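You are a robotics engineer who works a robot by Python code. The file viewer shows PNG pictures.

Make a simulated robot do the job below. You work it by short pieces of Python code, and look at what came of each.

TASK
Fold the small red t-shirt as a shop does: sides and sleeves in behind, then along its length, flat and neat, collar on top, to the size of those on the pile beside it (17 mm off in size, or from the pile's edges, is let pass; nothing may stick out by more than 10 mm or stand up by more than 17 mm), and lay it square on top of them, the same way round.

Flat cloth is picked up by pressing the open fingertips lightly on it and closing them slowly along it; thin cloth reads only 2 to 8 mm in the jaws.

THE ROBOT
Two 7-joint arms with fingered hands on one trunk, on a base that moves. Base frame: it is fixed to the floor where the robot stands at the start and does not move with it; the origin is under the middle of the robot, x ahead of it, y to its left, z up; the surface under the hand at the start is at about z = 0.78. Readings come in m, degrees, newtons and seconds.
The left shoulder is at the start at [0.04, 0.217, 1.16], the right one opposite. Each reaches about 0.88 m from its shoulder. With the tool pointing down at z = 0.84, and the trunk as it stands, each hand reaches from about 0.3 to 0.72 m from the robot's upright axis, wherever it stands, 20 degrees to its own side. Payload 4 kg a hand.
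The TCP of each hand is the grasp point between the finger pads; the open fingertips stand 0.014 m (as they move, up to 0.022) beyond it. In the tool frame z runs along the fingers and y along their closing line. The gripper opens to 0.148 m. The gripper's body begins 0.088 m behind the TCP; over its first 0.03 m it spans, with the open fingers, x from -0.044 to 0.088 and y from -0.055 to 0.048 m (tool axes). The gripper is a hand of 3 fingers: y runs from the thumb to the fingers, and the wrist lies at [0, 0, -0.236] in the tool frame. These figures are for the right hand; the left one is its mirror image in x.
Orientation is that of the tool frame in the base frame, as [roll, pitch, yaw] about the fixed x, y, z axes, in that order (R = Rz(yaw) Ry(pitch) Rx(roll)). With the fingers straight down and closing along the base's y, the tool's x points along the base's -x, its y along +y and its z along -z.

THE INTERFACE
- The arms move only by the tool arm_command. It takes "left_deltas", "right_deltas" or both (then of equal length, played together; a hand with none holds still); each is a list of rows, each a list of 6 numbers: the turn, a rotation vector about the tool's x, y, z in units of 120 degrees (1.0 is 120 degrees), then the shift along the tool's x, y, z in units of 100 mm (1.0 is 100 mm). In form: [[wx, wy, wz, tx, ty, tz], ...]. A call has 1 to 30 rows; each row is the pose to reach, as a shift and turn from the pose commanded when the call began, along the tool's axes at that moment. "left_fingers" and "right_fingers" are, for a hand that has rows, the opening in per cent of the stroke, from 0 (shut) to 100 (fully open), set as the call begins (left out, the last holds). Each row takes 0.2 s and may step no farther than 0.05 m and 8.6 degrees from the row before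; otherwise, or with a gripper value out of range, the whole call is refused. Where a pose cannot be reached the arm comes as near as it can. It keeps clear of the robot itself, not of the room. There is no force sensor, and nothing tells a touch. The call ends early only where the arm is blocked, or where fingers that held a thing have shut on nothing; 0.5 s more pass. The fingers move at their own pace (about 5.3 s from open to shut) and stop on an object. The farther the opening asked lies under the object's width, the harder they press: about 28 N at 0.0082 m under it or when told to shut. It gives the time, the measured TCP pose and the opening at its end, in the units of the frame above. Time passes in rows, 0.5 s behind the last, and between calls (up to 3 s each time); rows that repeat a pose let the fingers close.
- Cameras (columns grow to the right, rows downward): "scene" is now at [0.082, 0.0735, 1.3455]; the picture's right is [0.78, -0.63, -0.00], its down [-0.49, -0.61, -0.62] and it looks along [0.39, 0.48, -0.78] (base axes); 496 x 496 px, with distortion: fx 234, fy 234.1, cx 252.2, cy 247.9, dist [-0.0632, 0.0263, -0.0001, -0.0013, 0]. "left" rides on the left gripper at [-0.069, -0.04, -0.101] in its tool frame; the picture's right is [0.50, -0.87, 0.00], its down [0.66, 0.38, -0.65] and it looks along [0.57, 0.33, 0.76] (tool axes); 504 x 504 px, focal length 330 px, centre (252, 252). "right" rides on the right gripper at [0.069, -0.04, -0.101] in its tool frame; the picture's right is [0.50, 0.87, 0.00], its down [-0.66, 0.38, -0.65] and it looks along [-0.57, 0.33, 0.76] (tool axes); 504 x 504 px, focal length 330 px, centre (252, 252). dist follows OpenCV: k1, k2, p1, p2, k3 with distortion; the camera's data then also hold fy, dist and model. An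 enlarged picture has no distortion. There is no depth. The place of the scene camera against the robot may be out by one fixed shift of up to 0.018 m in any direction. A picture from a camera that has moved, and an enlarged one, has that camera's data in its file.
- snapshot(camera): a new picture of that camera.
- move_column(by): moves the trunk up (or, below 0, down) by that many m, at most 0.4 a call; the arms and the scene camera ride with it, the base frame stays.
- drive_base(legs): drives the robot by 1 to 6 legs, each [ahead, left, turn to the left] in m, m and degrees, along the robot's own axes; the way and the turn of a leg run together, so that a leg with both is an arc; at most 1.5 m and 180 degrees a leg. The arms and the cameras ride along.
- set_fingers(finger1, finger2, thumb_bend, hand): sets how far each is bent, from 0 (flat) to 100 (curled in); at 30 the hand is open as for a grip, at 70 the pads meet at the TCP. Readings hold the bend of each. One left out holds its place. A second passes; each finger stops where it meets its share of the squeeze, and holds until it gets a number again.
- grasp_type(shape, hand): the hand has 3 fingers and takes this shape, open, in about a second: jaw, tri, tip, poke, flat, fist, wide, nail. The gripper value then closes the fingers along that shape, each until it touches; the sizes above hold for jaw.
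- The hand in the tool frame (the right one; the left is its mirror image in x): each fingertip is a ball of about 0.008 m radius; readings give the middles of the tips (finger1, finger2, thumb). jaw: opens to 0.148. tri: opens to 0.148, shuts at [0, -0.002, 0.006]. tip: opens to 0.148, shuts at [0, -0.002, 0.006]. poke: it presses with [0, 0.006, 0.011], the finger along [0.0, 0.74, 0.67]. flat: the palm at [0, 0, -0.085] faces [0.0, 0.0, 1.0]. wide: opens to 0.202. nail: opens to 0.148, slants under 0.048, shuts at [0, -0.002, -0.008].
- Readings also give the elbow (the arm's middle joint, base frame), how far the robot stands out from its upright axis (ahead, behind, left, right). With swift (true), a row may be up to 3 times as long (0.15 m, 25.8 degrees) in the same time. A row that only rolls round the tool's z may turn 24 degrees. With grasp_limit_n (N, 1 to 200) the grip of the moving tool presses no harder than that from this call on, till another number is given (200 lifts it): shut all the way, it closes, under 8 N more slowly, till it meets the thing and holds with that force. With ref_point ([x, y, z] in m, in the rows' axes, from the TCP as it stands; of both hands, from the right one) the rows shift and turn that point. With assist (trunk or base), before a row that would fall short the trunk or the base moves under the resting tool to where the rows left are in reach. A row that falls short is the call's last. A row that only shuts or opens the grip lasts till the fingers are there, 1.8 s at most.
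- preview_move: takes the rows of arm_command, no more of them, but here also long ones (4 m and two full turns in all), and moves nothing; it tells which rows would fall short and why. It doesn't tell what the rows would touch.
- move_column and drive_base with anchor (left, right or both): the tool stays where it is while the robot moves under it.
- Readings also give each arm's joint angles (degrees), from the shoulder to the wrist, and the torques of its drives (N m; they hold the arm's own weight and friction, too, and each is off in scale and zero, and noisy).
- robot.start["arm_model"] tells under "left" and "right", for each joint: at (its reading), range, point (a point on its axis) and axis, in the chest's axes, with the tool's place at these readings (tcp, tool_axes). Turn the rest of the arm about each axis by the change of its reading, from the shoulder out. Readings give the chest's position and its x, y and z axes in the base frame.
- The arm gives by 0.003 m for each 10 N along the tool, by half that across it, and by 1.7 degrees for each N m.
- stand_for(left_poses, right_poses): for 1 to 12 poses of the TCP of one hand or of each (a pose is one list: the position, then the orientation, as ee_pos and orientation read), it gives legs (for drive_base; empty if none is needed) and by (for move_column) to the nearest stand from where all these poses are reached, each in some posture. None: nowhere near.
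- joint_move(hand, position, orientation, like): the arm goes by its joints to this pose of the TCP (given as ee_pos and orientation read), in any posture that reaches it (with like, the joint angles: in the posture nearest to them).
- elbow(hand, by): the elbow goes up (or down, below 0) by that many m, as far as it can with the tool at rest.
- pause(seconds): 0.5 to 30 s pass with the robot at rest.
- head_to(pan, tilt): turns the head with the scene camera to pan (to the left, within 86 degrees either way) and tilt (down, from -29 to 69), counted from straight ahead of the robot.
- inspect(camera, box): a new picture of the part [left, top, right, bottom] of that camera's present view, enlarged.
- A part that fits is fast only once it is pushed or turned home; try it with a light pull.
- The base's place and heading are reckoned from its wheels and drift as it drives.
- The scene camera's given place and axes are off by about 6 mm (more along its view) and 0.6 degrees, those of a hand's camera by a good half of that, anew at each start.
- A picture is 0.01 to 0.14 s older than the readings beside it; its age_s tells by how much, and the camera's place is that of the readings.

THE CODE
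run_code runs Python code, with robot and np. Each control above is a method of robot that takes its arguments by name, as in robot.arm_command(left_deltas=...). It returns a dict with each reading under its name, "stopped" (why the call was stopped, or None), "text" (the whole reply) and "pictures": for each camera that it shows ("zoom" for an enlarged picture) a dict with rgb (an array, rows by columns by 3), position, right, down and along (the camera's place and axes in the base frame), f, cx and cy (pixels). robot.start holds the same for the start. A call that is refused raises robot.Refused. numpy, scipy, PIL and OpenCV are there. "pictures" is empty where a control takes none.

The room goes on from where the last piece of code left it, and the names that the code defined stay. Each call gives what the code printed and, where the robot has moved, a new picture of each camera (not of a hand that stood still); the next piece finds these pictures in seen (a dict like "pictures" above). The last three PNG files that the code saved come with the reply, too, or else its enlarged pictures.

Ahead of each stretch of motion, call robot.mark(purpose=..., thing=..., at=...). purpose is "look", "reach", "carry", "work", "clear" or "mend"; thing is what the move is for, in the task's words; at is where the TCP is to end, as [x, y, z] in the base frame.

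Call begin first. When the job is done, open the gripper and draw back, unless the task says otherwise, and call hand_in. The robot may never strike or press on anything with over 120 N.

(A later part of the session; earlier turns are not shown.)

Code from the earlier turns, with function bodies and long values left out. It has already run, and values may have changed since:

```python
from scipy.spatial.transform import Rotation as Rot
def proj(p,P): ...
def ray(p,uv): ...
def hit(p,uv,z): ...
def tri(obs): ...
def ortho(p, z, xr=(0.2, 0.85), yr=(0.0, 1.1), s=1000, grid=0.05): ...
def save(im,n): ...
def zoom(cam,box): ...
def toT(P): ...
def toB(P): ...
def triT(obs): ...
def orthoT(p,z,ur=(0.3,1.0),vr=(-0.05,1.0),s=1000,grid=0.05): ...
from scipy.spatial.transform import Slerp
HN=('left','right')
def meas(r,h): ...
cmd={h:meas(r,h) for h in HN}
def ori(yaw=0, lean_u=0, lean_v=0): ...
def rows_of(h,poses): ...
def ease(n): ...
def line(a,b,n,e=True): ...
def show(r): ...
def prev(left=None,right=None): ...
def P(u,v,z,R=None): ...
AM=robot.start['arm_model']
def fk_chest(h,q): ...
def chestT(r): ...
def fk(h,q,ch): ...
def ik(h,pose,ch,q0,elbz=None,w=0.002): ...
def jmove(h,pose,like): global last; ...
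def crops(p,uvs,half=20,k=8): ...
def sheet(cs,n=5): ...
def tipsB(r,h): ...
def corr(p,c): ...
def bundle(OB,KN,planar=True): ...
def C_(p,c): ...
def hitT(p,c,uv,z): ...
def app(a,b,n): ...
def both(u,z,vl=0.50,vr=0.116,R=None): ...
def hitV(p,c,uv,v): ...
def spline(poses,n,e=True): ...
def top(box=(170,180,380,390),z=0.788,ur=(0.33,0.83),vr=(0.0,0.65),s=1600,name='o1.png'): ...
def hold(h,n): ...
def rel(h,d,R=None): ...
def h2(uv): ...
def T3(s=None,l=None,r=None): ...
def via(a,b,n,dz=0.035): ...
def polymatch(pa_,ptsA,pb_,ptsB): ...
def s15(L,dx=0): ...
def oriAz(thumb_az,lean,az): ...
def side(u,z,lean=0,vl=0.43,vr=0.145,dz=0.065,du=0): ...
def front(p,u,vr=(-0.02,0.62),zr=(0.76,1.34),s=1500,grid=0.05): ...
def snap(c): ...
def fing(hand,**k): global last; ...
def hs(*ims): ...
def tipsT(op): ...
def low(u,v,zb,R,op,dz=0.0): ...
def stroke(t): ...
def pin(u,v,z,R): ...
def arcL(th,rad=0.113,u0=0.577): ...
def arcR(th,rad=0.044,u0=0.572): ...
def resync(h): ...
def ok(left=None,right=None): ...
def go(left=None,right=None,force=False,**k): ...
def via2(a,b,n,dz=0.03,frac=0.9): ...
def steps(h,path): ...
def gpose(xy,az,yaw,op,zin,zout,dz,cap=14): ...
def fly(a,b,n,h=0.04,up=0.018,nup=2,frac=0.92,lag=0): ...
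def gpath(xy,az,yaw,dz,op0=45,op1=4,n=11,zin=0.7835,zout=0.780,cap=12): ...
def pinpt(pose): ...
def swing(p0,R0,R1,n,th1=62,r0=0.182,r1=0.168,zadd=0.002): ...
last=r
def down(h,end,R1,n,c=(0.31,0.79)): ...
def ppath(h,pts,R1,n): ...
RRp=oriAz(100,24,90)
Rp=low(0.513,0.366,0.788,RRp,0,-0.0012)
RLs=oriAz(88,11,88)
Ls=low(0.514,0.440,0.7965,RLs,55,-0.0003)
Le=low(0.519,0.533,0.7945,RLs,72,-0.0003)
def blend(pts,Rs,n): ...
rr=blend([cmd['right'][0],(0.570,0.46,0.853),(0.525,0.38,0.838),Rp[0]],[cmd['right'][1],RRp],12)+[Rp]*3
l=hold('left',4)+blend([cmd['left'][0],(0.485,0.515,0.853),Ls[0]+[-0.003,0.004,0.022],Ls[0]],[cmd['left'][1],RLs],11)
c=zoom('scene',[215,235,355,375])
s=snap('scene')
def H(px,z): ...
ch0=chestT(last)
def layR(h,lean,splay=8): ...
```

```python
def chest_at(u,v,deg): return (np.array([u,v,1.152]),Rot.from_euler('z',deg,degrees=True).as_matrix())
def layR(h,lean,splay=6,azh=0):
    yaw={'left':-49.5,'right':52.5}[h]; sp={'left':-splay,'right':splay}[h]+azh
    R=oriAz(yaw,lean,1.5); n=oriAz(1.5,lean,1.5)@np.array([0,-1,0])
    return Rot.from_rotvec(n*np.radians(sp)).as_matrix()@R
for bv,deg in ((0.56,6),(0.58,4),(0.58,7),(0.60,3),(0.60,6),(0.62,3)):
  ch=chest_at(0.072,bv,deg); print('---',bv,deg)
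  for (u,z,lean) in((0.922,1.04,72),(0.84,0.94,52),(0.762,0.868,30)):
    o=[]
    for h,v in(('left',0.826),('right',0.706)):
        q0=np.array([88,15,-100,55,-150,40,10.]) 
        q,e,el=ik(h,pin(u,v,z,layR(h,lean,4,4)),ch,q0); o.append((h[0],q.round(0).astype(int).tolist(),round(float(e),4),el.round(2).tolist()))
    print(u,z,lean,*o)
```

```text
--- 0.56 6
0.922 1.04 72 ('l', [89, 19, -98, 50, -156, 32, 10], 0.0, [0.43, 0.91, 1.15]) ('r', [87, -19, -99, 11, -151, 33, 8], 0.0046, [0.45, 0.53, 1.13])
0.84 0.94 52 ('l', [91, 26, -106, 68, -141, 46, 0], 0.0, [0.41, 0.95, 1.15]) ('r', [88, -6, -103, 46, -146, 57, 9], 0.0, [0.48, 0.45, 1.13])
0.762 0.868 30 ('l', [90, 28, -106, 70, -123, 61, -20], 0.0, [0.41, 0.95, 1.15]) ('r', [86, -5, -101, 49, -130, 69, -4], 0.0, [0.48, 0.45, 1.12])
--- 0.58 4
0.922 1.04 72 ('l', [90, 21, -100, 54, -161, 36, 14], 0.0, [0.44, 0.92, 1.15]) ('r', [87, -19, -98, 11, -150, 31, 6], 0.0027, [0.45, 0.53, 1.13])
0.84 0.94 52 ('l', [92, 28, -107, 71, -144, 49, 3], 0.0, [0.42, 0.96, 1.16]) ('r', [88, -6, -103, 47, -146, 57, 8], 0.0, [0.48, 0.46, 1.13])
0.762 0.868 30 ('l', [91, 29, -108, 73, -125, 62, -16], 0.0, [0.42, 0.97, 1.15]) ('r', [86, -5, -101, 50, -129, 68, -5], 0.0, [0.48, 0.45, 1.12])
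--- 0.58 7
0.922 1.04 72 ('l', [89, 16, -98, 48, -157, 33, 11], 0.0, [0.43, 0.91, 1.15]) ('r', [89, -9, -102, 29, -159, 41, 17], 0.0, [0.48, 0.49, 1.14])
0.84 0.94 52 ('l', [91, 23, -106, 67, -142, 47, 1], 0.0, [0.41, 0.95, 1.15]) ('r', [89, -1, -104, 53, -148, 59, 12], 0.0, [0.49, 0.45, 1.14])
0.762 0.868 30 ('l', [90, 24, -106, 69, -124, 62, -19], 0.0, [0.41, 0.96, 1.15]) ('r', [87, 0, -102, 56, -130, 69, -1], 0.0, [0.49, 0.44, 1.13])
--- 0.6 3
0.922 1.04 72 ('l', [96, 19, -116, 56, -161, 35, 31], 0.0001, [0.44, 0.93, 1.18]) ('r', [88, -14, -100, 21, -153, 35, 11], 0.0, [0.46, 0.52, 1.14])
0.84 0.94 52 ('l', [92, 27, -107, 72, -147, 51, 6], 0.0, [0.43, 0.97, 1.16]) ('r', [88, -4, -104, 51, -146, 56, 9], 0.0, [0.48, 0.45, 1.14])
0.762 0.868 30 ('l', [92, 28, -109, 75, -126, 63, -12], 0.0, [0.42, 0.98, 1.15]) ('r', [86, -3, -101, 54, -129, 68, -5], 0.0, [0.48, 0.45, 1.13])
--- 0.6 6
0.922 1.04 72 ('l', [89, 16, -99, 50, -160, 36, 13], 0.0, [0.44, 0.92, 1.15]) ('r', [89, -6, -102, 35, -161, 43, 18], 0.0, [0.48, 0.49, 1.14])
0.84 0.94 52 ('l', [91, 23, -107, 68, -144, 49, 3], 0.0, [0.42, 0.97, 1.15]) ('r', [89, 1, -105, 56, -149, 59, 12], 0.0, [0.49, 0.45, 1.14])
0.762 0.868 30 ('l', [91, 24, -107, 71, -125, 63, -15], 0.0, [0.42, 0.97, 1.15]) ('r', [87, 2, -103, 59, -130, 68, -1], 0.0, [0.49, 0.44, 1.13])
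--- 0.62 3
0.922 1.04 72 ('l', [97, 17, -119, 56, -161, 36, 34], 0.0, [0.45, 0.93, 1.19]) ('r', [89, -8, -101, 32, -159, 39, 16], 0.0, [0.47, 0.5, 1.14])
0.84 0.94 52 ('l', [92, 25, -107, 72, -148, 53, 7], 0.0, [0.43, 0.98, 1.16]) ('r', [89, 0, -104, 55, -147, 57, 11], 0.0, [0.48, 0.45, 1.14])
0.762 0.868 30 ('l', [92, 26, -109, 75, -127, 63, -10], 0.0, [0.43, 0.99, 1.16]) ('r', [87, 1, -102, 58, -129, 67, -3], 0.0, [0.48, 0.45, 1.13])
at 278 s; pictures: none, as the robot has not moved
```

```python
LX=(0.452,0.485); RX=(0.569,0.485)
gl=gpath(LX,-84,36,0.0,op1=7,n=10,zin=0.788,cap=18); gr=gpath(RX,-102,138,-0.0012,op1=7,n=10,zin=0.788,cap=18)
Lh=(gl[0][0]+[0,0.003,0.033],gl[0][1]); Rh=(gr[0][0]+[0,0.003,0.033],gr[0][1]); print(Lh[0],Rh[0])
l=blend([cmd['left'][0],(0.505,0.558,0.838),(0.465,0.542,0.840),Lh[0]],[cmd['left'][1],Lh[1]],12)+[Lh]*3
Ru=rel('right',[0,0,0.02])
rr=line(cmd['right'],Ru,2,False)+blend([Ru[0],(0.555,0.42,0.848),(0.578,0.49,0.848),Rh[0]],[Ru[1],Rh[1]],13)
print(steps('left',l),steps('right',rr),np.round([np.linalg.norm(a[0]-b[0]) for a,b in zip(l,rr)],3))
robot.mark(purpose='reach',thing='folded red t-shirt, at its shoulders',at=list(toB(gl[0][0])))
r=go(left=l,right=rr,lf=45,rf=45)
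c=zoom('scene',[215,235,355,375]); save(orthoT(C_(c,'scene'),0.795,ur=(0.38,0.64),vr=(0.24,0.58),s=3000),'o1.png')
a=snap('left'); b=snap('right')
save(hs(orthoT(a,0.787,ur=(0.38,0.64),vr=(0.40,0.58),s=3400,grid=0.02),orthoT(b,0.787,ur=(0.38,0.64),vr=(0.40,0.58),s=3400,grid=0.02)),'o3.png')
```

```text
[0.44763875 0.52949957 0.82961637] [0.57767525 0.52881636 0.82841637]
(np.float64(0.010603902536041699), np.float64(5.681140178188963)) (np.float64(0.01881018719120207), np.float64(4.667968281479711)) [0.194 0.194 0.187 0.178 0.169 0.16  0.152 0.146 0.141 0.138 0.137 0.136
 0.133 0.131 0.13 ]
t 282.0 stopped None
left pos [0.4474 0.5281 0.8291] err mm [-0.3 -1.4 -0.5] rot err [ 0.1  0.1 -0. ] open 0.066 bend [52.0, 52.0, 52.0]
   q [77.4, 29.7, -92.0, 121.4, -134.7, 97.8, 98.2] tau [16.02, 0.9, 5.75, 1.91, -0.31, -0.03, 0.17] elbow [0.42  0.835 1.079]
   tips [[-0.0358, 0.0201, 0.0059], [0.035, 0.0204, 0.006], [-0.0006, -0.0412, 0.0063]]
right pos [0.5761 0.5271 0.8298] err mm [-1.5 -1.7  1.4] rot err [0. 0. 0.] open 0.0665 bend [52.0, 52.0, 52.0]
   q [92.5, -7.1, -113.3, 64.6, -105.8, 92.0, -95.9] tau [26.59, 4.02, 7.55, -2.91, -0.25, 0.08, 0.08] elbow [0.456 0.321 1.156]
   tips [[0.0348, 0.0208, 0.0057], [-0.0353, 0.0198, 0.0052], [-0.0007, -0.0406, 0.0058]]
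out [0.6, 0.28, 0.43, 0.28] chest [0.062 0.464 1.152] trunk [-0.324, 0.182]
["left joints allow a turn about the tool's z of: [300.0, -100.0]", "right joints allow a turn about the tool's z of: [290.0, -70.0]"]
at 282 s; pictures: scene, right, left, o1.png, o3.png
```

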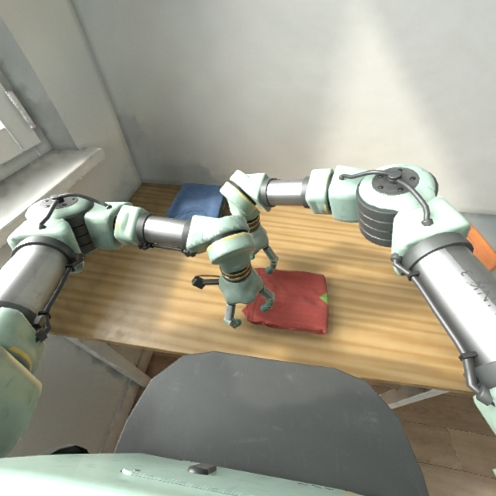

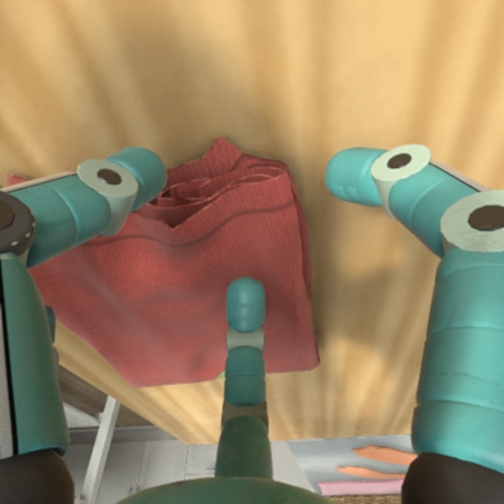

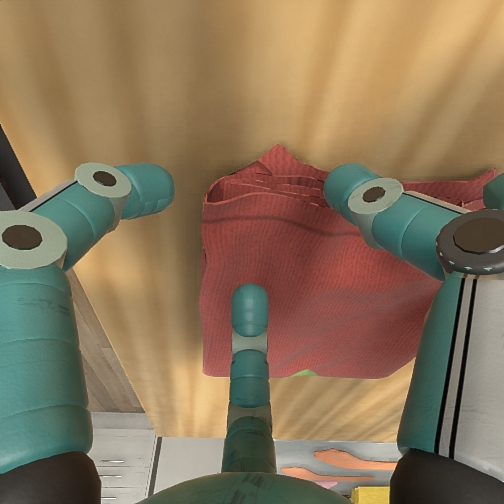

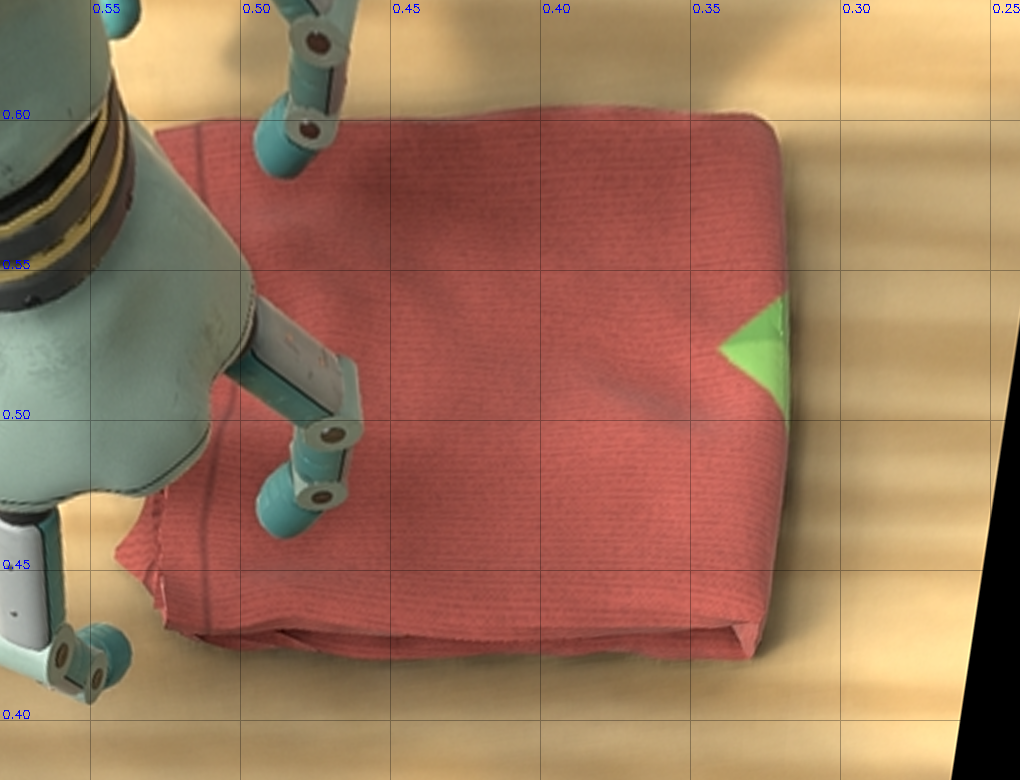

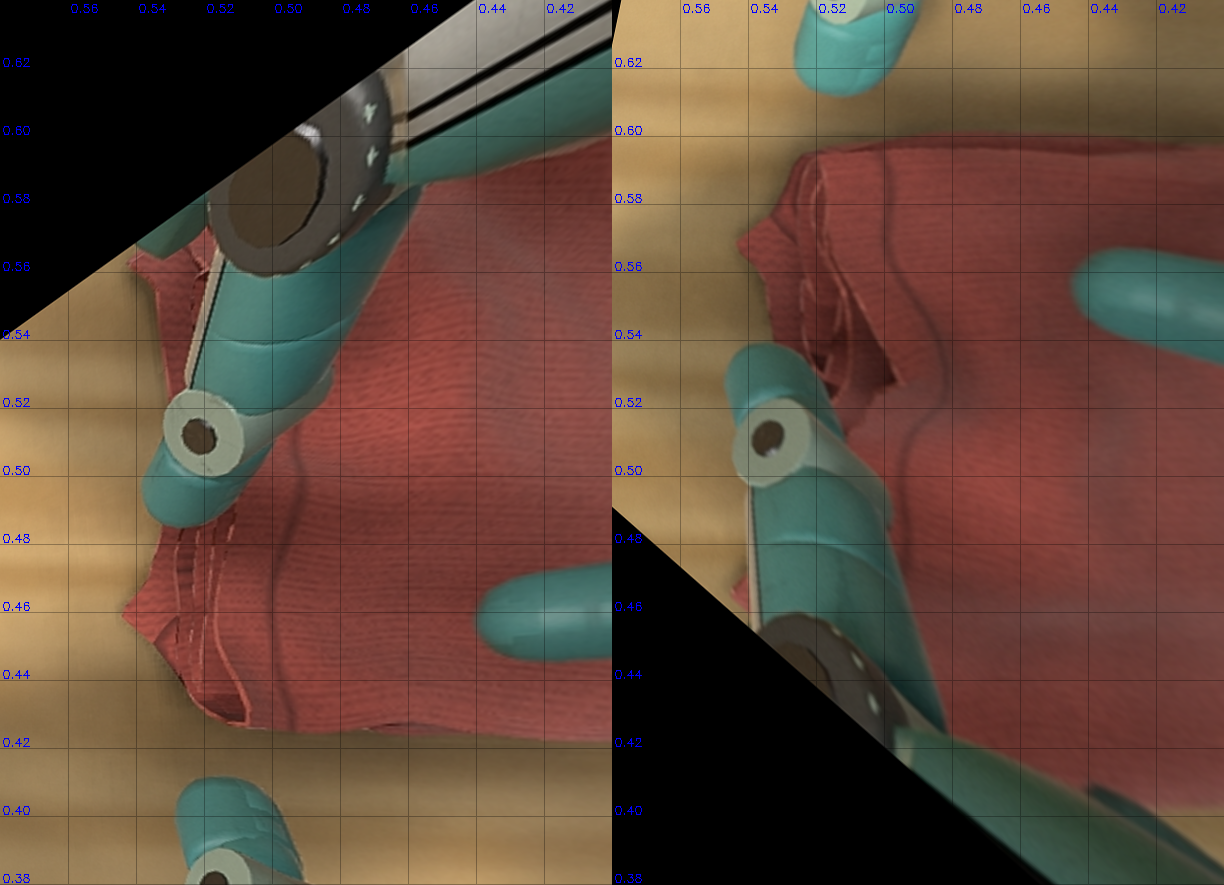

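```python
LX=(0.4535,0.487); RX=(0.5715,0.4875)
gl=gpath(LX,-84,36,0.0,op1=7,n=10,zin=0.788,cap=18); gr=gpath(RX,-102,138,-0.0016,op1=7,n=10,zin=0.788,cap=18)
print(ok(line(cmd['left'],gl[0],4)+gl[1:],line(cmd['right'],gr[0],4)+gr[1:]))
r=go(left=line(cmd['left'],gl[0],4),right=line(cmd['right'],gr[0],4))
```

```text
True
t 283.4 stopped None
left pos [0.4487 0.5275 0.7977] err mm [-0.5 -1.   1.1] rot err [-0.   0.1 -0. ] open 0.066 bend [52.0, 52.0, 52.0]
   q [74.0, 29.4, -93.7, 119.0, -137.6, 95.2, 97.8] tau [15.34, 0.71, 5.3, 1.45, -0.25, -0.12, 0.12] elbow [0.415 0.834 1.059]
   tips [[-0.0358, 0.0201, 0.0059], [0.035, 0.0204, 0.006], [-0.0006, -0.0412, 0.0063]]
right pos [0.579  0.5267 0.798 ] err mm [-1.1 -1.6  3. ] rot err [-0.  -0.2  0. ] open 0.067 bend [52.0, 52.0, 52.0]
   q [88.9, -8.1, -114.7, 61.2, -106.8, 89.6, -96.3] tau [22.15, 3.5, 5.85, -3.04, -0.28, -0.03, 0.09] elbow [0.454 0.326 1.133]
   tips [[0.035, 0.0199, 0.0046], [-0.036, 0.0204, 0.0058], [-0.0007, -0.0406, 0.0058]]
out [0.6, 0.28, 0.43, 0.28] chest [0.061 0.464 1.152] trunk [-0.324, 0.182]
["left joints allow a turn about the tool's z of: [300.0, -100.0]", "right joints allow a turn about the tool's z of: [290.0, -70.0]"]
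at 283 s; pictures: scene, right, left
```

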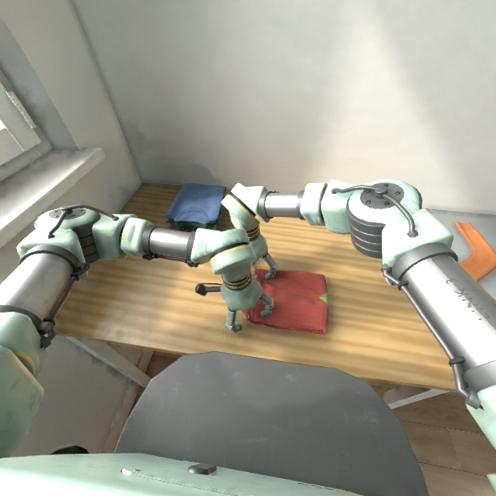

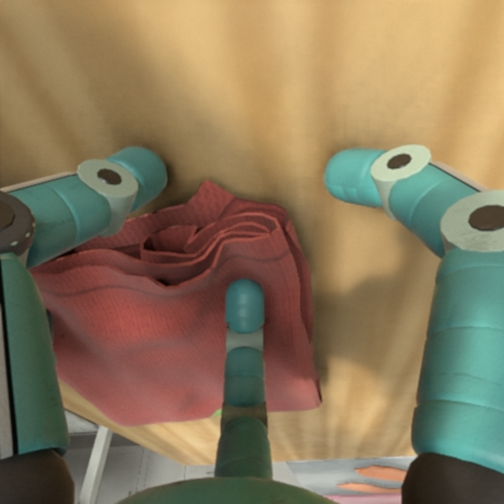

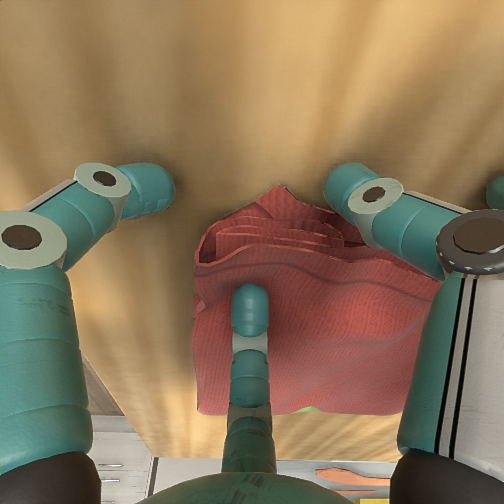

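```python
pileA=C_(zoom('scene',[155,165,240,250]),'scene'); save(pileA['rgb'],'o1.png'); save(orthoT(pileA,0.84,ur=(0.66,1.0),vr=(0.62,0.92),s=2800,grid=0.02),'o2.png')
r=go(left=gl[1:]+[gl[-1]]*4,right=gr[1:]+[gr[-1]]*4,lf=0,rf=0,grasp_limit_n=10)
save(hs(zoom('left',[130,100,380,350])['rgb'],zoom('right',[130,100,380,350])['rgb']),'o3.png')
```

```text
t 286.8 stopped None
left pos [0.4521 0.5003 0.7973] err mm [ 0.1 -1.   1.6] rot err [ 0.2 -0.2  0. ] open 0.0062 bend [69.0, 66.0, 68.0]
   q [68.2, 31.7, -88.3, 119.5, -137.6, 86.6, 98.2] tau [13.96, 0.87, 4.57, 1.94, -0.28, -0.18, 0.2] elbow [0.399 0.847 1.032]
   tips [[-0.008, 0.0056, 0.0069], [0.014, 0.0064, 0.0053], [-0.0004, -0.0115, 0.0066]]
right pos [0.5735 0.501  0.7986] err mm [-1.  -0.5  4.5] rot err [ 0.1 -0.1 -0. ] open 0.0067 bend [69.0, 64.0, 68.0]
   q [89.8, -12.7, -121.1, 55.4, -105.9, 98.5, -102.7] tau [20.57, 4.71, 4.04, -3.02, -0.14, -0.01, 0.1] elbow [0.447 0.354 1.136]
   tips [[0.0074, 0.0045, 0.0077], [-0.0154, 0.0078, 0.0068], [0.0002, -0.0133, 0.0059]]
out [0.59, 0.28, 0.44, 0.28] chest [0.061 0.465 1.152] trunk [-0.324, 0.182]
["left joints allow a turn about the tool's z of: [320.0, -100.0]", "right joints allow a turn about the tool's z of: [290.0, -70.0]"]
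at 287 s; pictures: scene, right, left, o1.png, o2.png, o3.png
```

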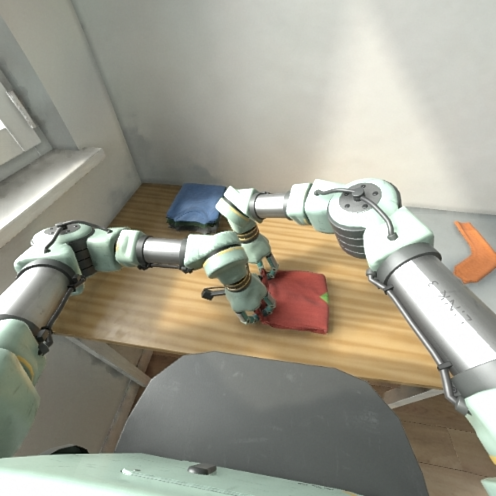

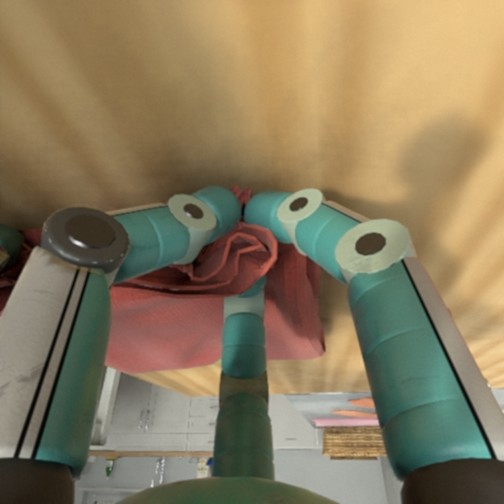

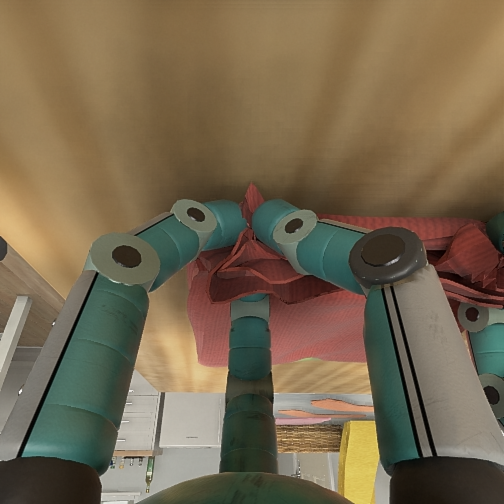

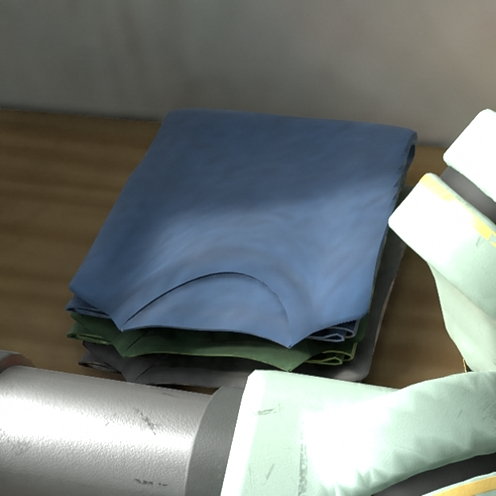

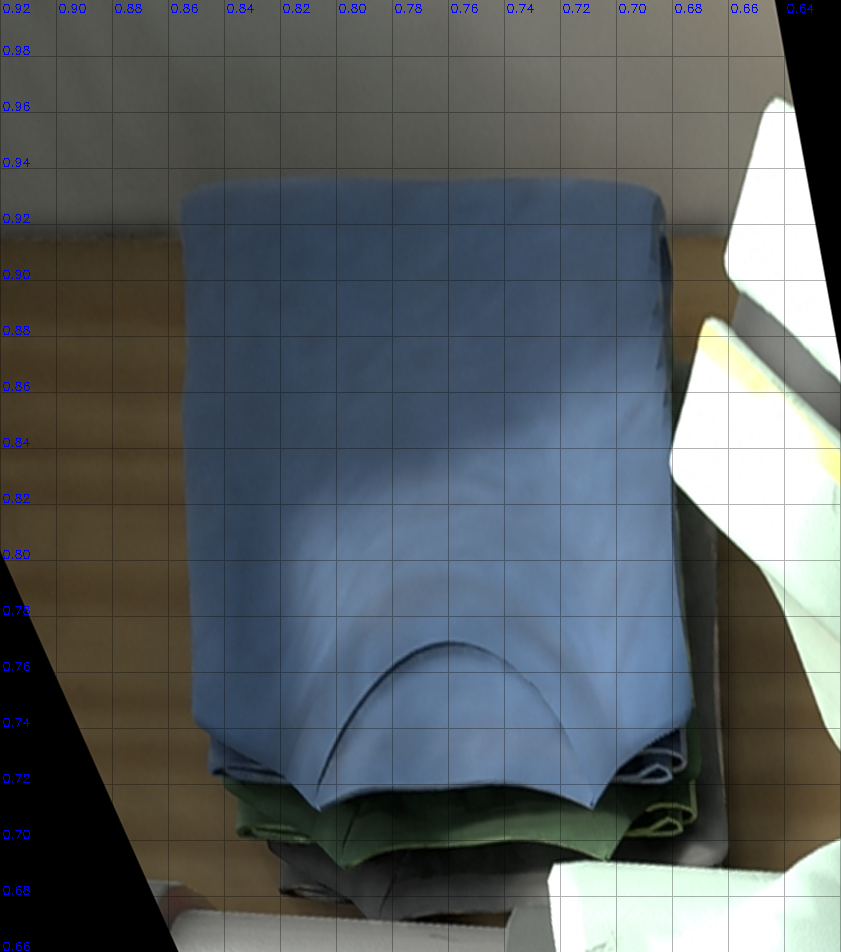

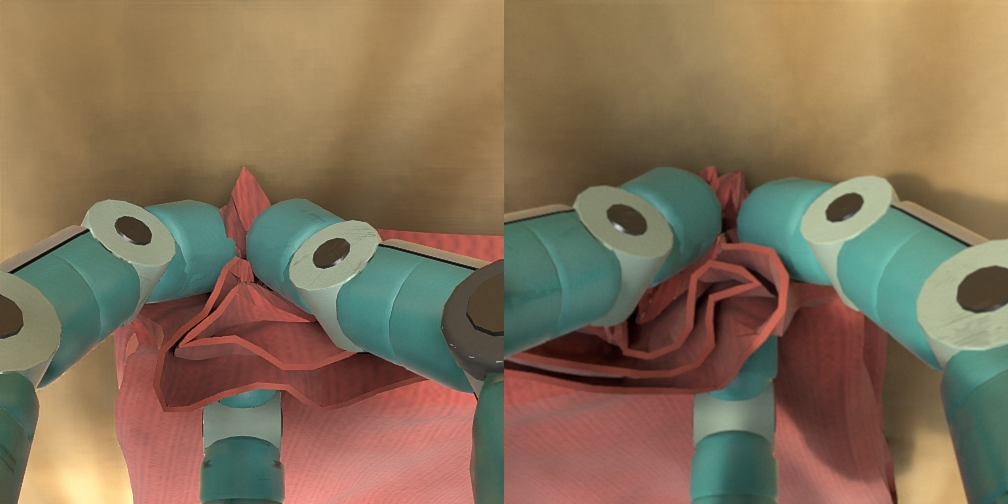

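```python
robot.mark(purpose='carry',thing='folded red t-shirt',at=list(toB([0.92,0.826,1.04])))
pl0=pinpt(cmd['left']); pr0=pinpt(cmd['right']); print(pl0,pr0)
L1=pin(pl0[0],pl0[1]-0.012,0.855,oriAz(36,12,-84)); R1=pin(pr0[0],pr0[1]-0.012,0.8536,oriAz(138,12,-102))
r=go(left=line(cmd['left'],L1,7),right=line(cmd['right'],R1,7))
save(hs(zoom('left',[100,80,420,400])['rgb'],zoom('right',[90,80,410,400])['rgb']),'o3.png')
save(zoom('scene',[215,235,355,375])['rgb'],'o2.png')
```

```text
[0.45218994 0.499466   0.79003638] [0.57410594 0.49976077 0.78843638]
t 289.2 stopped None
left pos [0.4519 0.4871 0.8609] err mm [-0.2 -1.6  0. ] rot err [-0.1  0.2  0. ] open 0.0048 bend [69.0, 67.0, 69.0]
   q [78.1, 26.1, -87.1, 120.3, -132.4, 97.8, 99.7] tau [17.28, 0.79, 6.17, 1.52, -0.11, -0.05, 0.14] elbow [0.429 0.814 1.083]
   tips [[-0.0072, 0.0053, 0.0069], [0.0118, 0.0051, 0.0061], [-0.0003, -0.0097, 0.006]]
right pos [0.573  0.4866 0.86  ] err mm [-1.3 -2.4  0.5] rot err [-0.  -0.   0.1] open 0.005 bend [70.0, 67.0, 68.0]
   q [97.6, -3.9, -115.6, 70.1, -104.4, 96.3, -97.4] tau [26.95, 4.8, 7.97, -3.26, -0.21, 0.22, 0.09] elbow [0.458 0.3   1.187]
   tips [[0.0058, 0.0046, 0.0068], [-0.0125, 0.0065, 0.0063], [-0.0005, -0.0103, 0.006]]
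out [0.59, 0.28, 0.41, 0.28] chest [0.062 0.464 1.152] trunk [-0.324, 0.182]
["left joints allow a turn about the tool's z of: [290.0, -100.0]", "right joints allow a turn about the tool's z of: [290.0, -70.0]"]
at 289 s; pictures: scene, right, left, o3.png, o2.png
```

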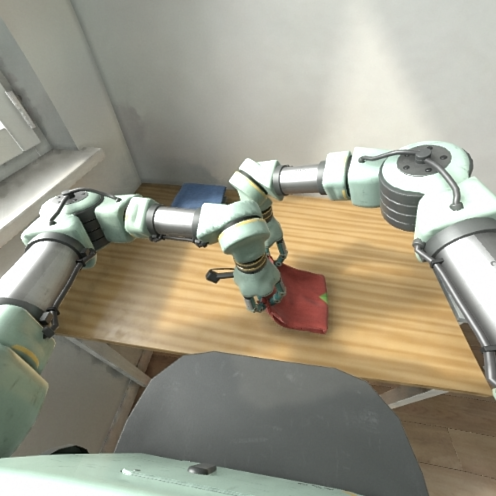

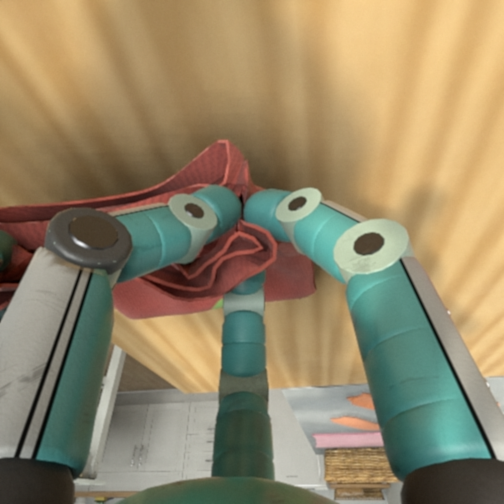

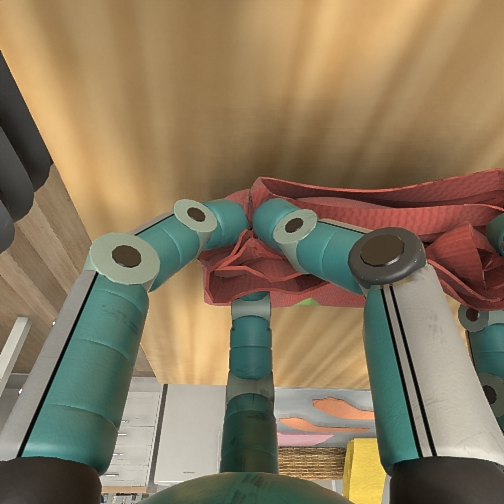

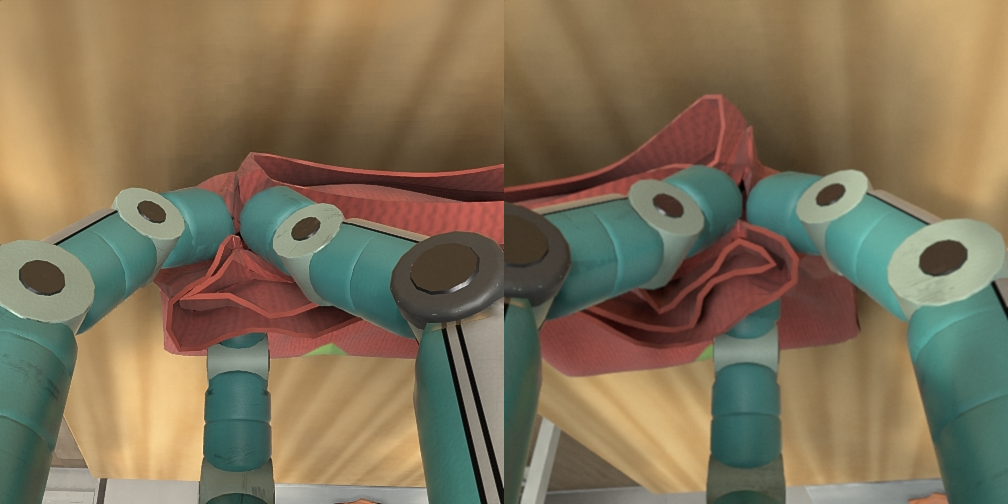

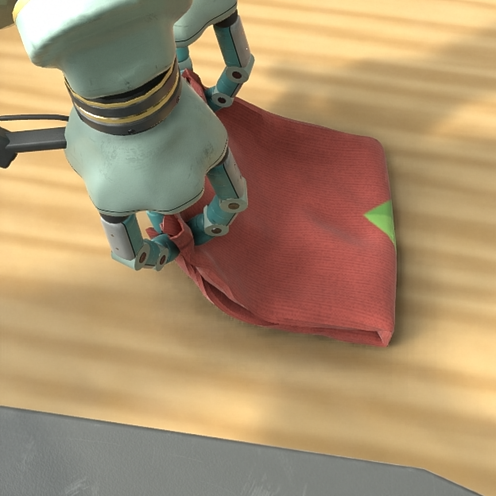

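```python
l=ppath('left',[(pl0[0]+0.012,0.462,0.93),(pl0[0]+0.03,0.45,1.02)],oriAz(36,15,-84),12)
rr=ppath('right',[(pr0[0]+0.012,0.462,0.9286),(pr0[0]+0.03,0.45,1.0186)],oriAz(138,15,-102),12)
r=go(left=l,right=rr)
save(hs(zoom('left',[100,80,420,400])['rgb'],zoom('right',[90,80,410,400])['rgb']),'o3.png')
save(zoom('scene',[215,170,375,330])['rgb'],'o2.png')
```

```text
t 292.1 stopped None
left pos [0.4818 0.4501 1.0258] err mm [-0.2 -1.5  0. ] rot err [ 0.1  0.3 -0. ] open 0.0048 bend [69.0, 67.0, 69.0]
   q [94.6, 20.2, -75.8, 110.0, -116.5, 107.4, 92.8] tau [18.07, 1.4, 6.63, -0.65, -0.2, -0.17, 0.14] elbow [0.447 0.779 1.188]
   tips [[-0.0072, 0.0053, 0.0069], [0.0118, 0.0051, 0.0061], [-0.0003, -0.0097, 0.006]]
right pos [0.603  0.4493 1.0247] err mm [-1.4 -2.3  0.3] rot err [ 0.3  0.1 -0.3] open 0.0048 bend [70.0, 67.0, 68.0]
   q [114.8, -3.2, -117.7, 61.7, -96.8, 113.1, -119.3] tau [27.25, 5.56, 6.05, -4.81, -0.45, 0.25, 0.13] elbow [0.432 0.294 1.292]
   tips [[0.0058, 0.0046, 0.0068], [-0.0125, 0.0065, 0.0063], [-0.0005, -0.0103, 0.006]]
out [0.62, 0.28, 0.38, 0.28] chest [0.062 0.464 1.152] trunk [-0.324, 0.182]
["left joints allow a turn about the tool's z of: [270.0, -110.0]", "right joints allow a turn about the tool's z of: [300.0, -50.0]"]
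at 293 s; pictures: scene, right, left, o3.png, o2.png
```

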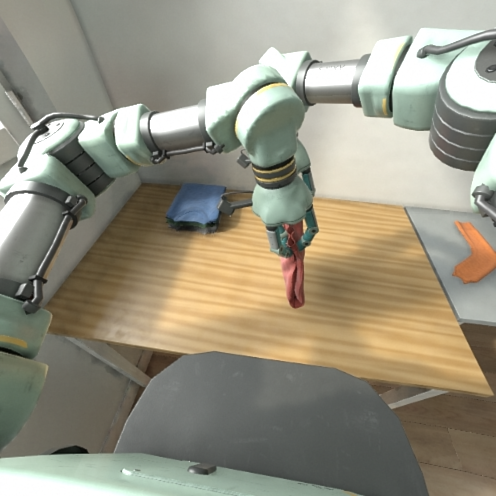

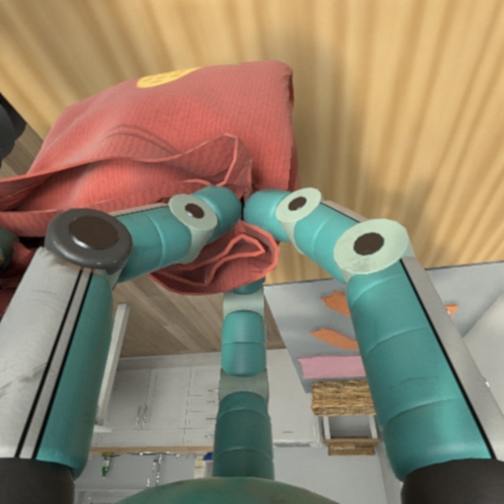

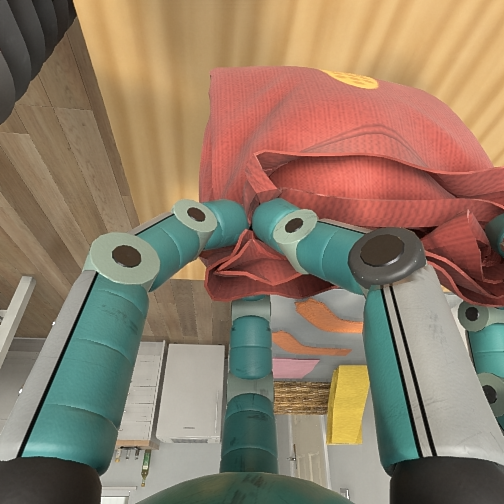

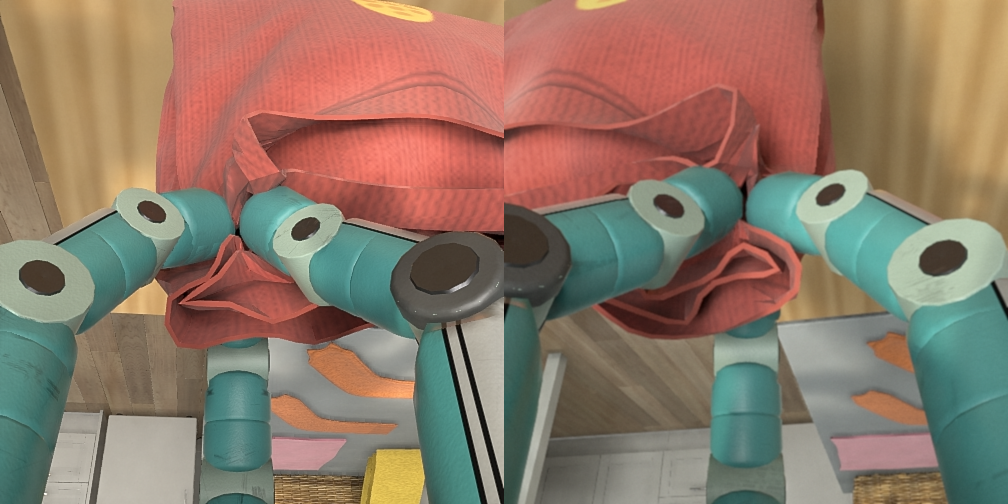

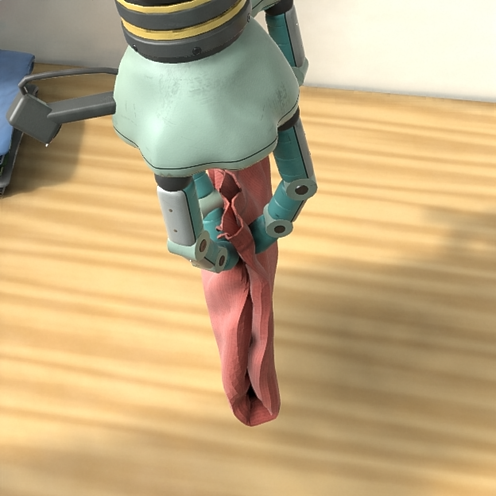

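```python
def pair(c,psi,lean,splay=0,azh=0,half=0.061):
    out={}; e=np.array([-np.sin(np.radians(psi)),np.cos(np.radians(psi)),0])
    n=oriAz(psi,lean,psi)@np.array([0,-1,0])
    for h,sg in(('left',1),('right',-1)):
        R=Rot.from_rotvec(n*np.radians(-sg*splay+azh)).as_matrix()@oriAz(psi-sg*51,lean,psi)
        p=np.array(c,float)+sg*half*e+np.array([0,0,0 if h=='left' else -0.0006])
        out[h]=pin(*p,R)
    return out
def pairpath(A,B,n,cs=None,e=True):
    # A,B: (c,psi,lean,splay,azh); starts from cmd, the offset fades out
    P0=pair(*A); L=[];Rr=[]; ts=ease(n) if e else np.arange(1,n+1)/n
    cc=[p for p,_ in spline([(np.array(x,float),np.eye(3)) for x in [A[0]]+cs+[B[0]]],n,e)] if cs else [np.array(A[0])+(np.array(B[0])-np.array(A[0]))*t for t in ts]
    for t,c in zip(ts,cc):
        Q=pair(c,*[a+(b-a)*t for a,b in zip(A[1:],B[1:])])
        for h,o in(('left',L),('right',Rr)):
            dp=cmd[h][0]-P0[h][0]; dr=Rot.from_matrix(cmd[h][1]@P0[h][1].T).as_rotvec()
            o.append((Q[h][0]+dp*(1-t),Rot.from_rotvec(dr*(1-t)).as_matrix()@Q[h][1]))
    return L,Rr
c0=(pinpt(cmd['left'])+pinpt(cmd['right']))/2; print(c0)
A=(c0,90,-15,0,0); B=((0.8355,0.553,1.068),-4.5,56,4,4)
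l,rr=pairpath(A,B,24,cs=[(0.66,0.50,1.045)])
print(steps('left',l),steps('right',rr),ok(l,rr))
def sim(h,path,ch=None):
    q=np.array(last[h+'_joint angles']); ch=ch or chestT(last); out=[]
    for p in path:
        q,e,el=ik(h,p,ch,q); out.append((q.round(0).astype(int).tolist(),round(float(e),4),el.round(2).tolist()))
    return out
for h,p in(('left',l),('right',rr)):
    for o in sim(h,p)[3::4]: print(h,o)
pileB=C_(zoom('scene',[155,170,235,250]),'scene'); save(pileB['rgb'],'o1.png')
```

```text
[0.54314794 0.45       1.0193    ]
(np.float64(0.02082403398561021), np.float64(5.98170342788996)) (np.float64(0.011790156921749801), np.float64(5.961292695009049)) True
left ([101, 19, -84, 99, -114, 112, 70], 0.0, [0.44, 0.77, 1.22])
left ([109, 16, -96, 88, -116, 115, 42], 0.0, [0.44, 0.75, 1.27])
left ([114, 14, -105, 83, -122, 109, 21], 0.0, [0.43, 0.74, 1.29])
left ([113, 17, -109, 83, -131, 95, 10], 0.0, [0.43, 0.76, 1.28])
left ([108, 23, -107, 81, -139, 76, 3], 0.0, [0.43, 0.79, 1.25])
left ([103, 26, -104, 76, -141, 58, -3], 0.0, [0.43, 0.81, 1.22])
right ([111, -4, -116, 47, -94, 114, -119], 0.0, [0.44, 0.3, 1.27])
right ([108, -1, -110, 39, -91, 107, -107], 0.0, [0.45, 0.28, 1.26])
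right ([106, 6, -102, 48, -92, 88, -78], 0.0, [0.45, 0.24, 1.25])
right ([105, 11, -100, 61, -104, 68, -42], 0.0, [0.45, 0.21, 1.24])
right ([105, 8, -103, 66, -125, 61, -7], 0.0, [0.45, 0.22, 1.24])
right ([104, 3, -107, 63, -141, 64, 11], 0.0, [0.46, 0.26, 1.23])
at 294 s; pictures: scene, o1.png
```

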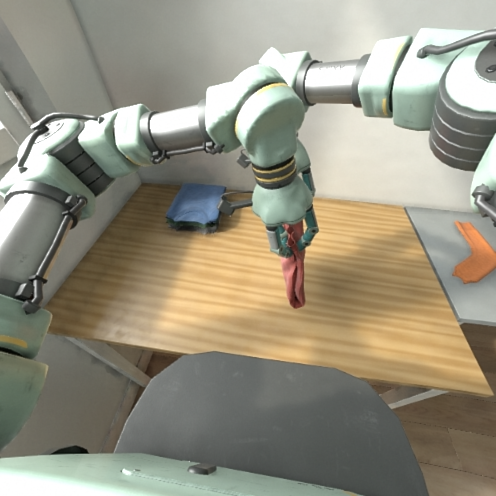

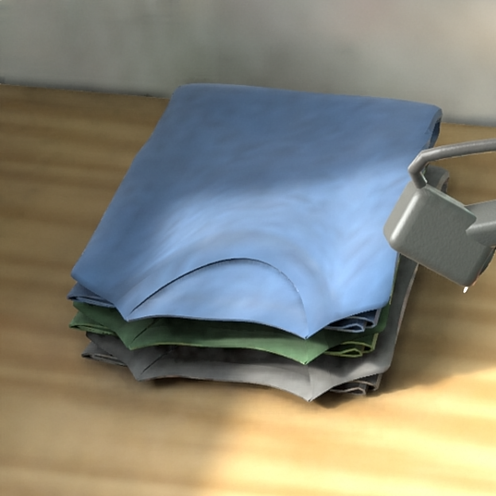

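```python
r=go(left=l,right=rr)
save(hs(zoom('left',[60,20,460,420])['rgb'],zoom('right',[50,20,450,420])['rgb']),'o3.png')
save(zoom('scene',[150,100,330,280])['rgb'],'o2.png')
```

```text
t 299.2 stopped None
left pos [0.8357 0.6133 1.0716] err mm [ 0.4 -0.9  0.2] rot err [ 0.1 -0.2  0.2] open 0.0046 bend [69.0, 67.0, 69.0]
   q [103.4, 26.2, -104.2, 77.1, -141.6, 58.5, -1.4] tau [20.92, 0.87, 6.81, -1.18, -0.83, -0.53, 0.23] elbow [0.428 0.816 1.225]
   tips [[-0.0072, 0.0053, 0.0069], [0.0135, 0.0044, 0.0054], [-0.0003, -0.0097, 0.006]]
right pos [0.8242 0.4895 1.0718] err mm [-1.5 -2.2  1.1] rot err [ 0.2 -0.3 -0.1] open 0.0048 bend [70.0, 68.0, 68.0]
   q [104.6, 4.2, -107.3, 66.4, -142.9, 64.5, 13.2] tau [29.2, 4.79, 8.06, -3.95, -1.19, -0.24, 0.12] elbow [0.454 0.249 1.236]
   tips [[0.0072, 0.0039, 0.0069], [-0.0106, 0.0058, 0.0048], [-0.0005, -0.0103, 0.006]]
out [0.8, 0.28, 0.43, 0.29] chest [0.063 0.464 1.152] trunk [-0.324, 0.182]
["left joints allow a turn about the tool's z of: [200.0, -200.0]", "right joints allow a turn about the tool's z of: [180.0, -200.0]"]
at 300 s; pictures: scene, right, left, o3.png, o2.png
```

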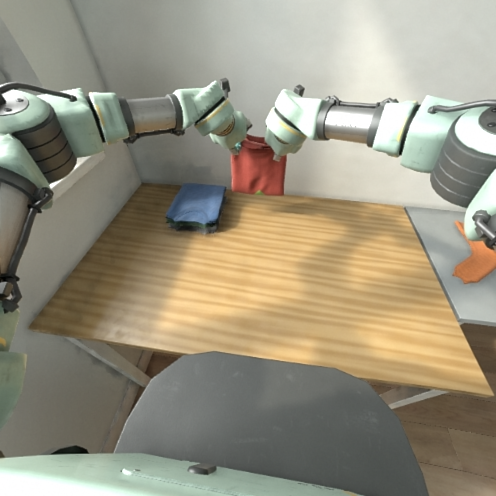

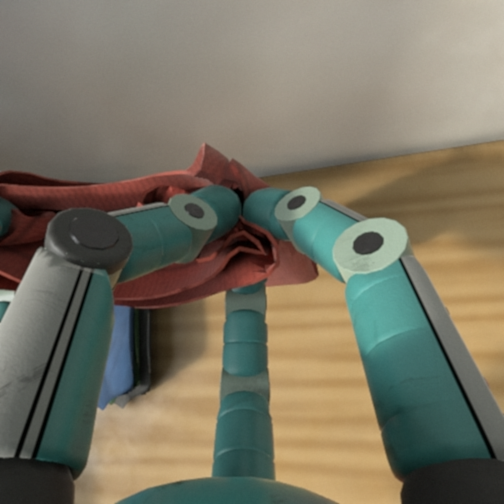

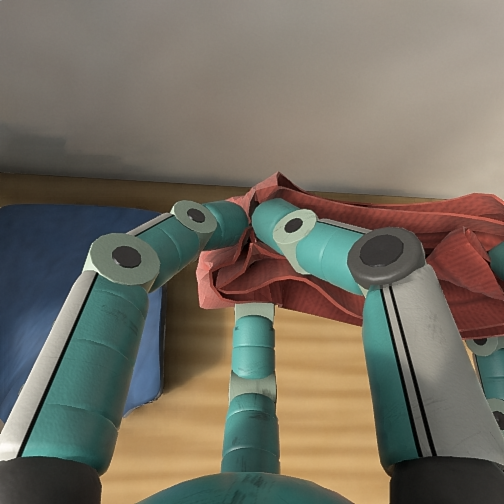

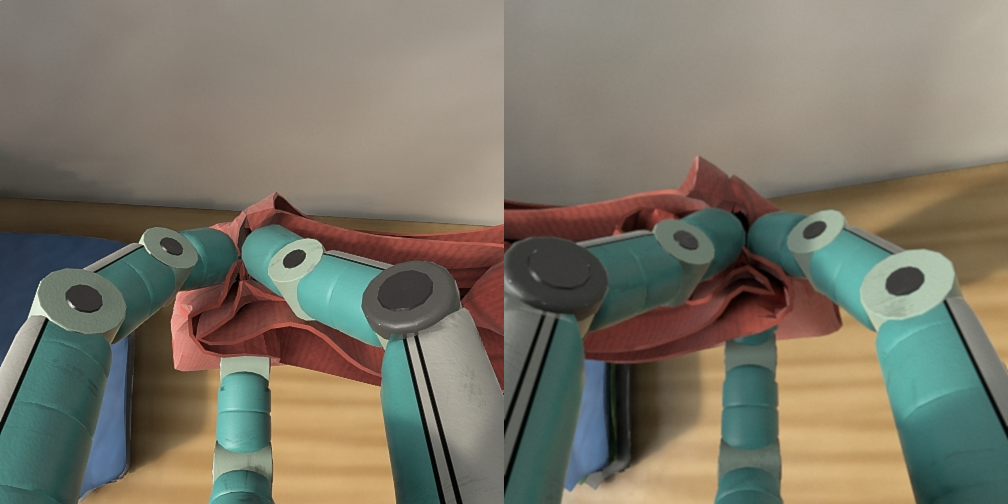

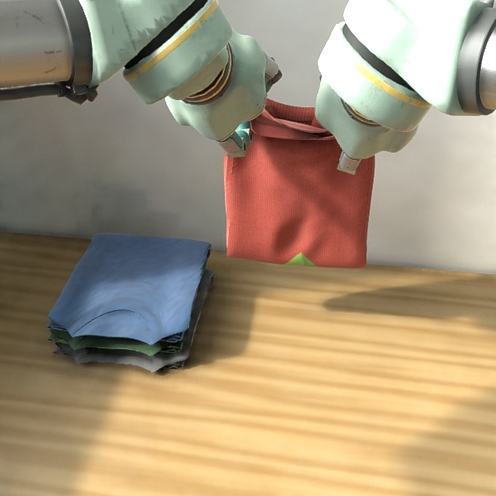

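```python
aL=snap('left'); aR=snap('right')
save(hs(orthoT(aL,0.84,ur=(0.66,1.0),vr=(0.56,0.88),s=2200,grid=0.02),orthoT(aR,0.84,ur=(0.66,1.0),vr=(0.56,0.88),s=2200,grid=0.02)),'o1.png')
pileC=C_(zoom('scene',[160,165,240,245]),'scene'); pk=C_(zoom('scene',[215,120,305,210]),'scene')
save(hs(pileC['rgb'],pk['rgb']),'o2.png')
zr_=C_(zoom('right',[80,300,200,420]),'right'); zl_=C_(zoom('left',[90,320,210,440]),'left')
save(hs(zl_['rgb'],zr_['rgb']),'o3.png')
print(toT(aL['position']),toT(aR['position']),toT(pileC['position']))
```

```text
[0.79567009 0.62691186 1.19323328] [0.7826323  0.46243411 1.18737086] [0.1820143  0.47748287 1.35016923]
at 300 s; pictures: o1.png, o2.png, o3.png
```

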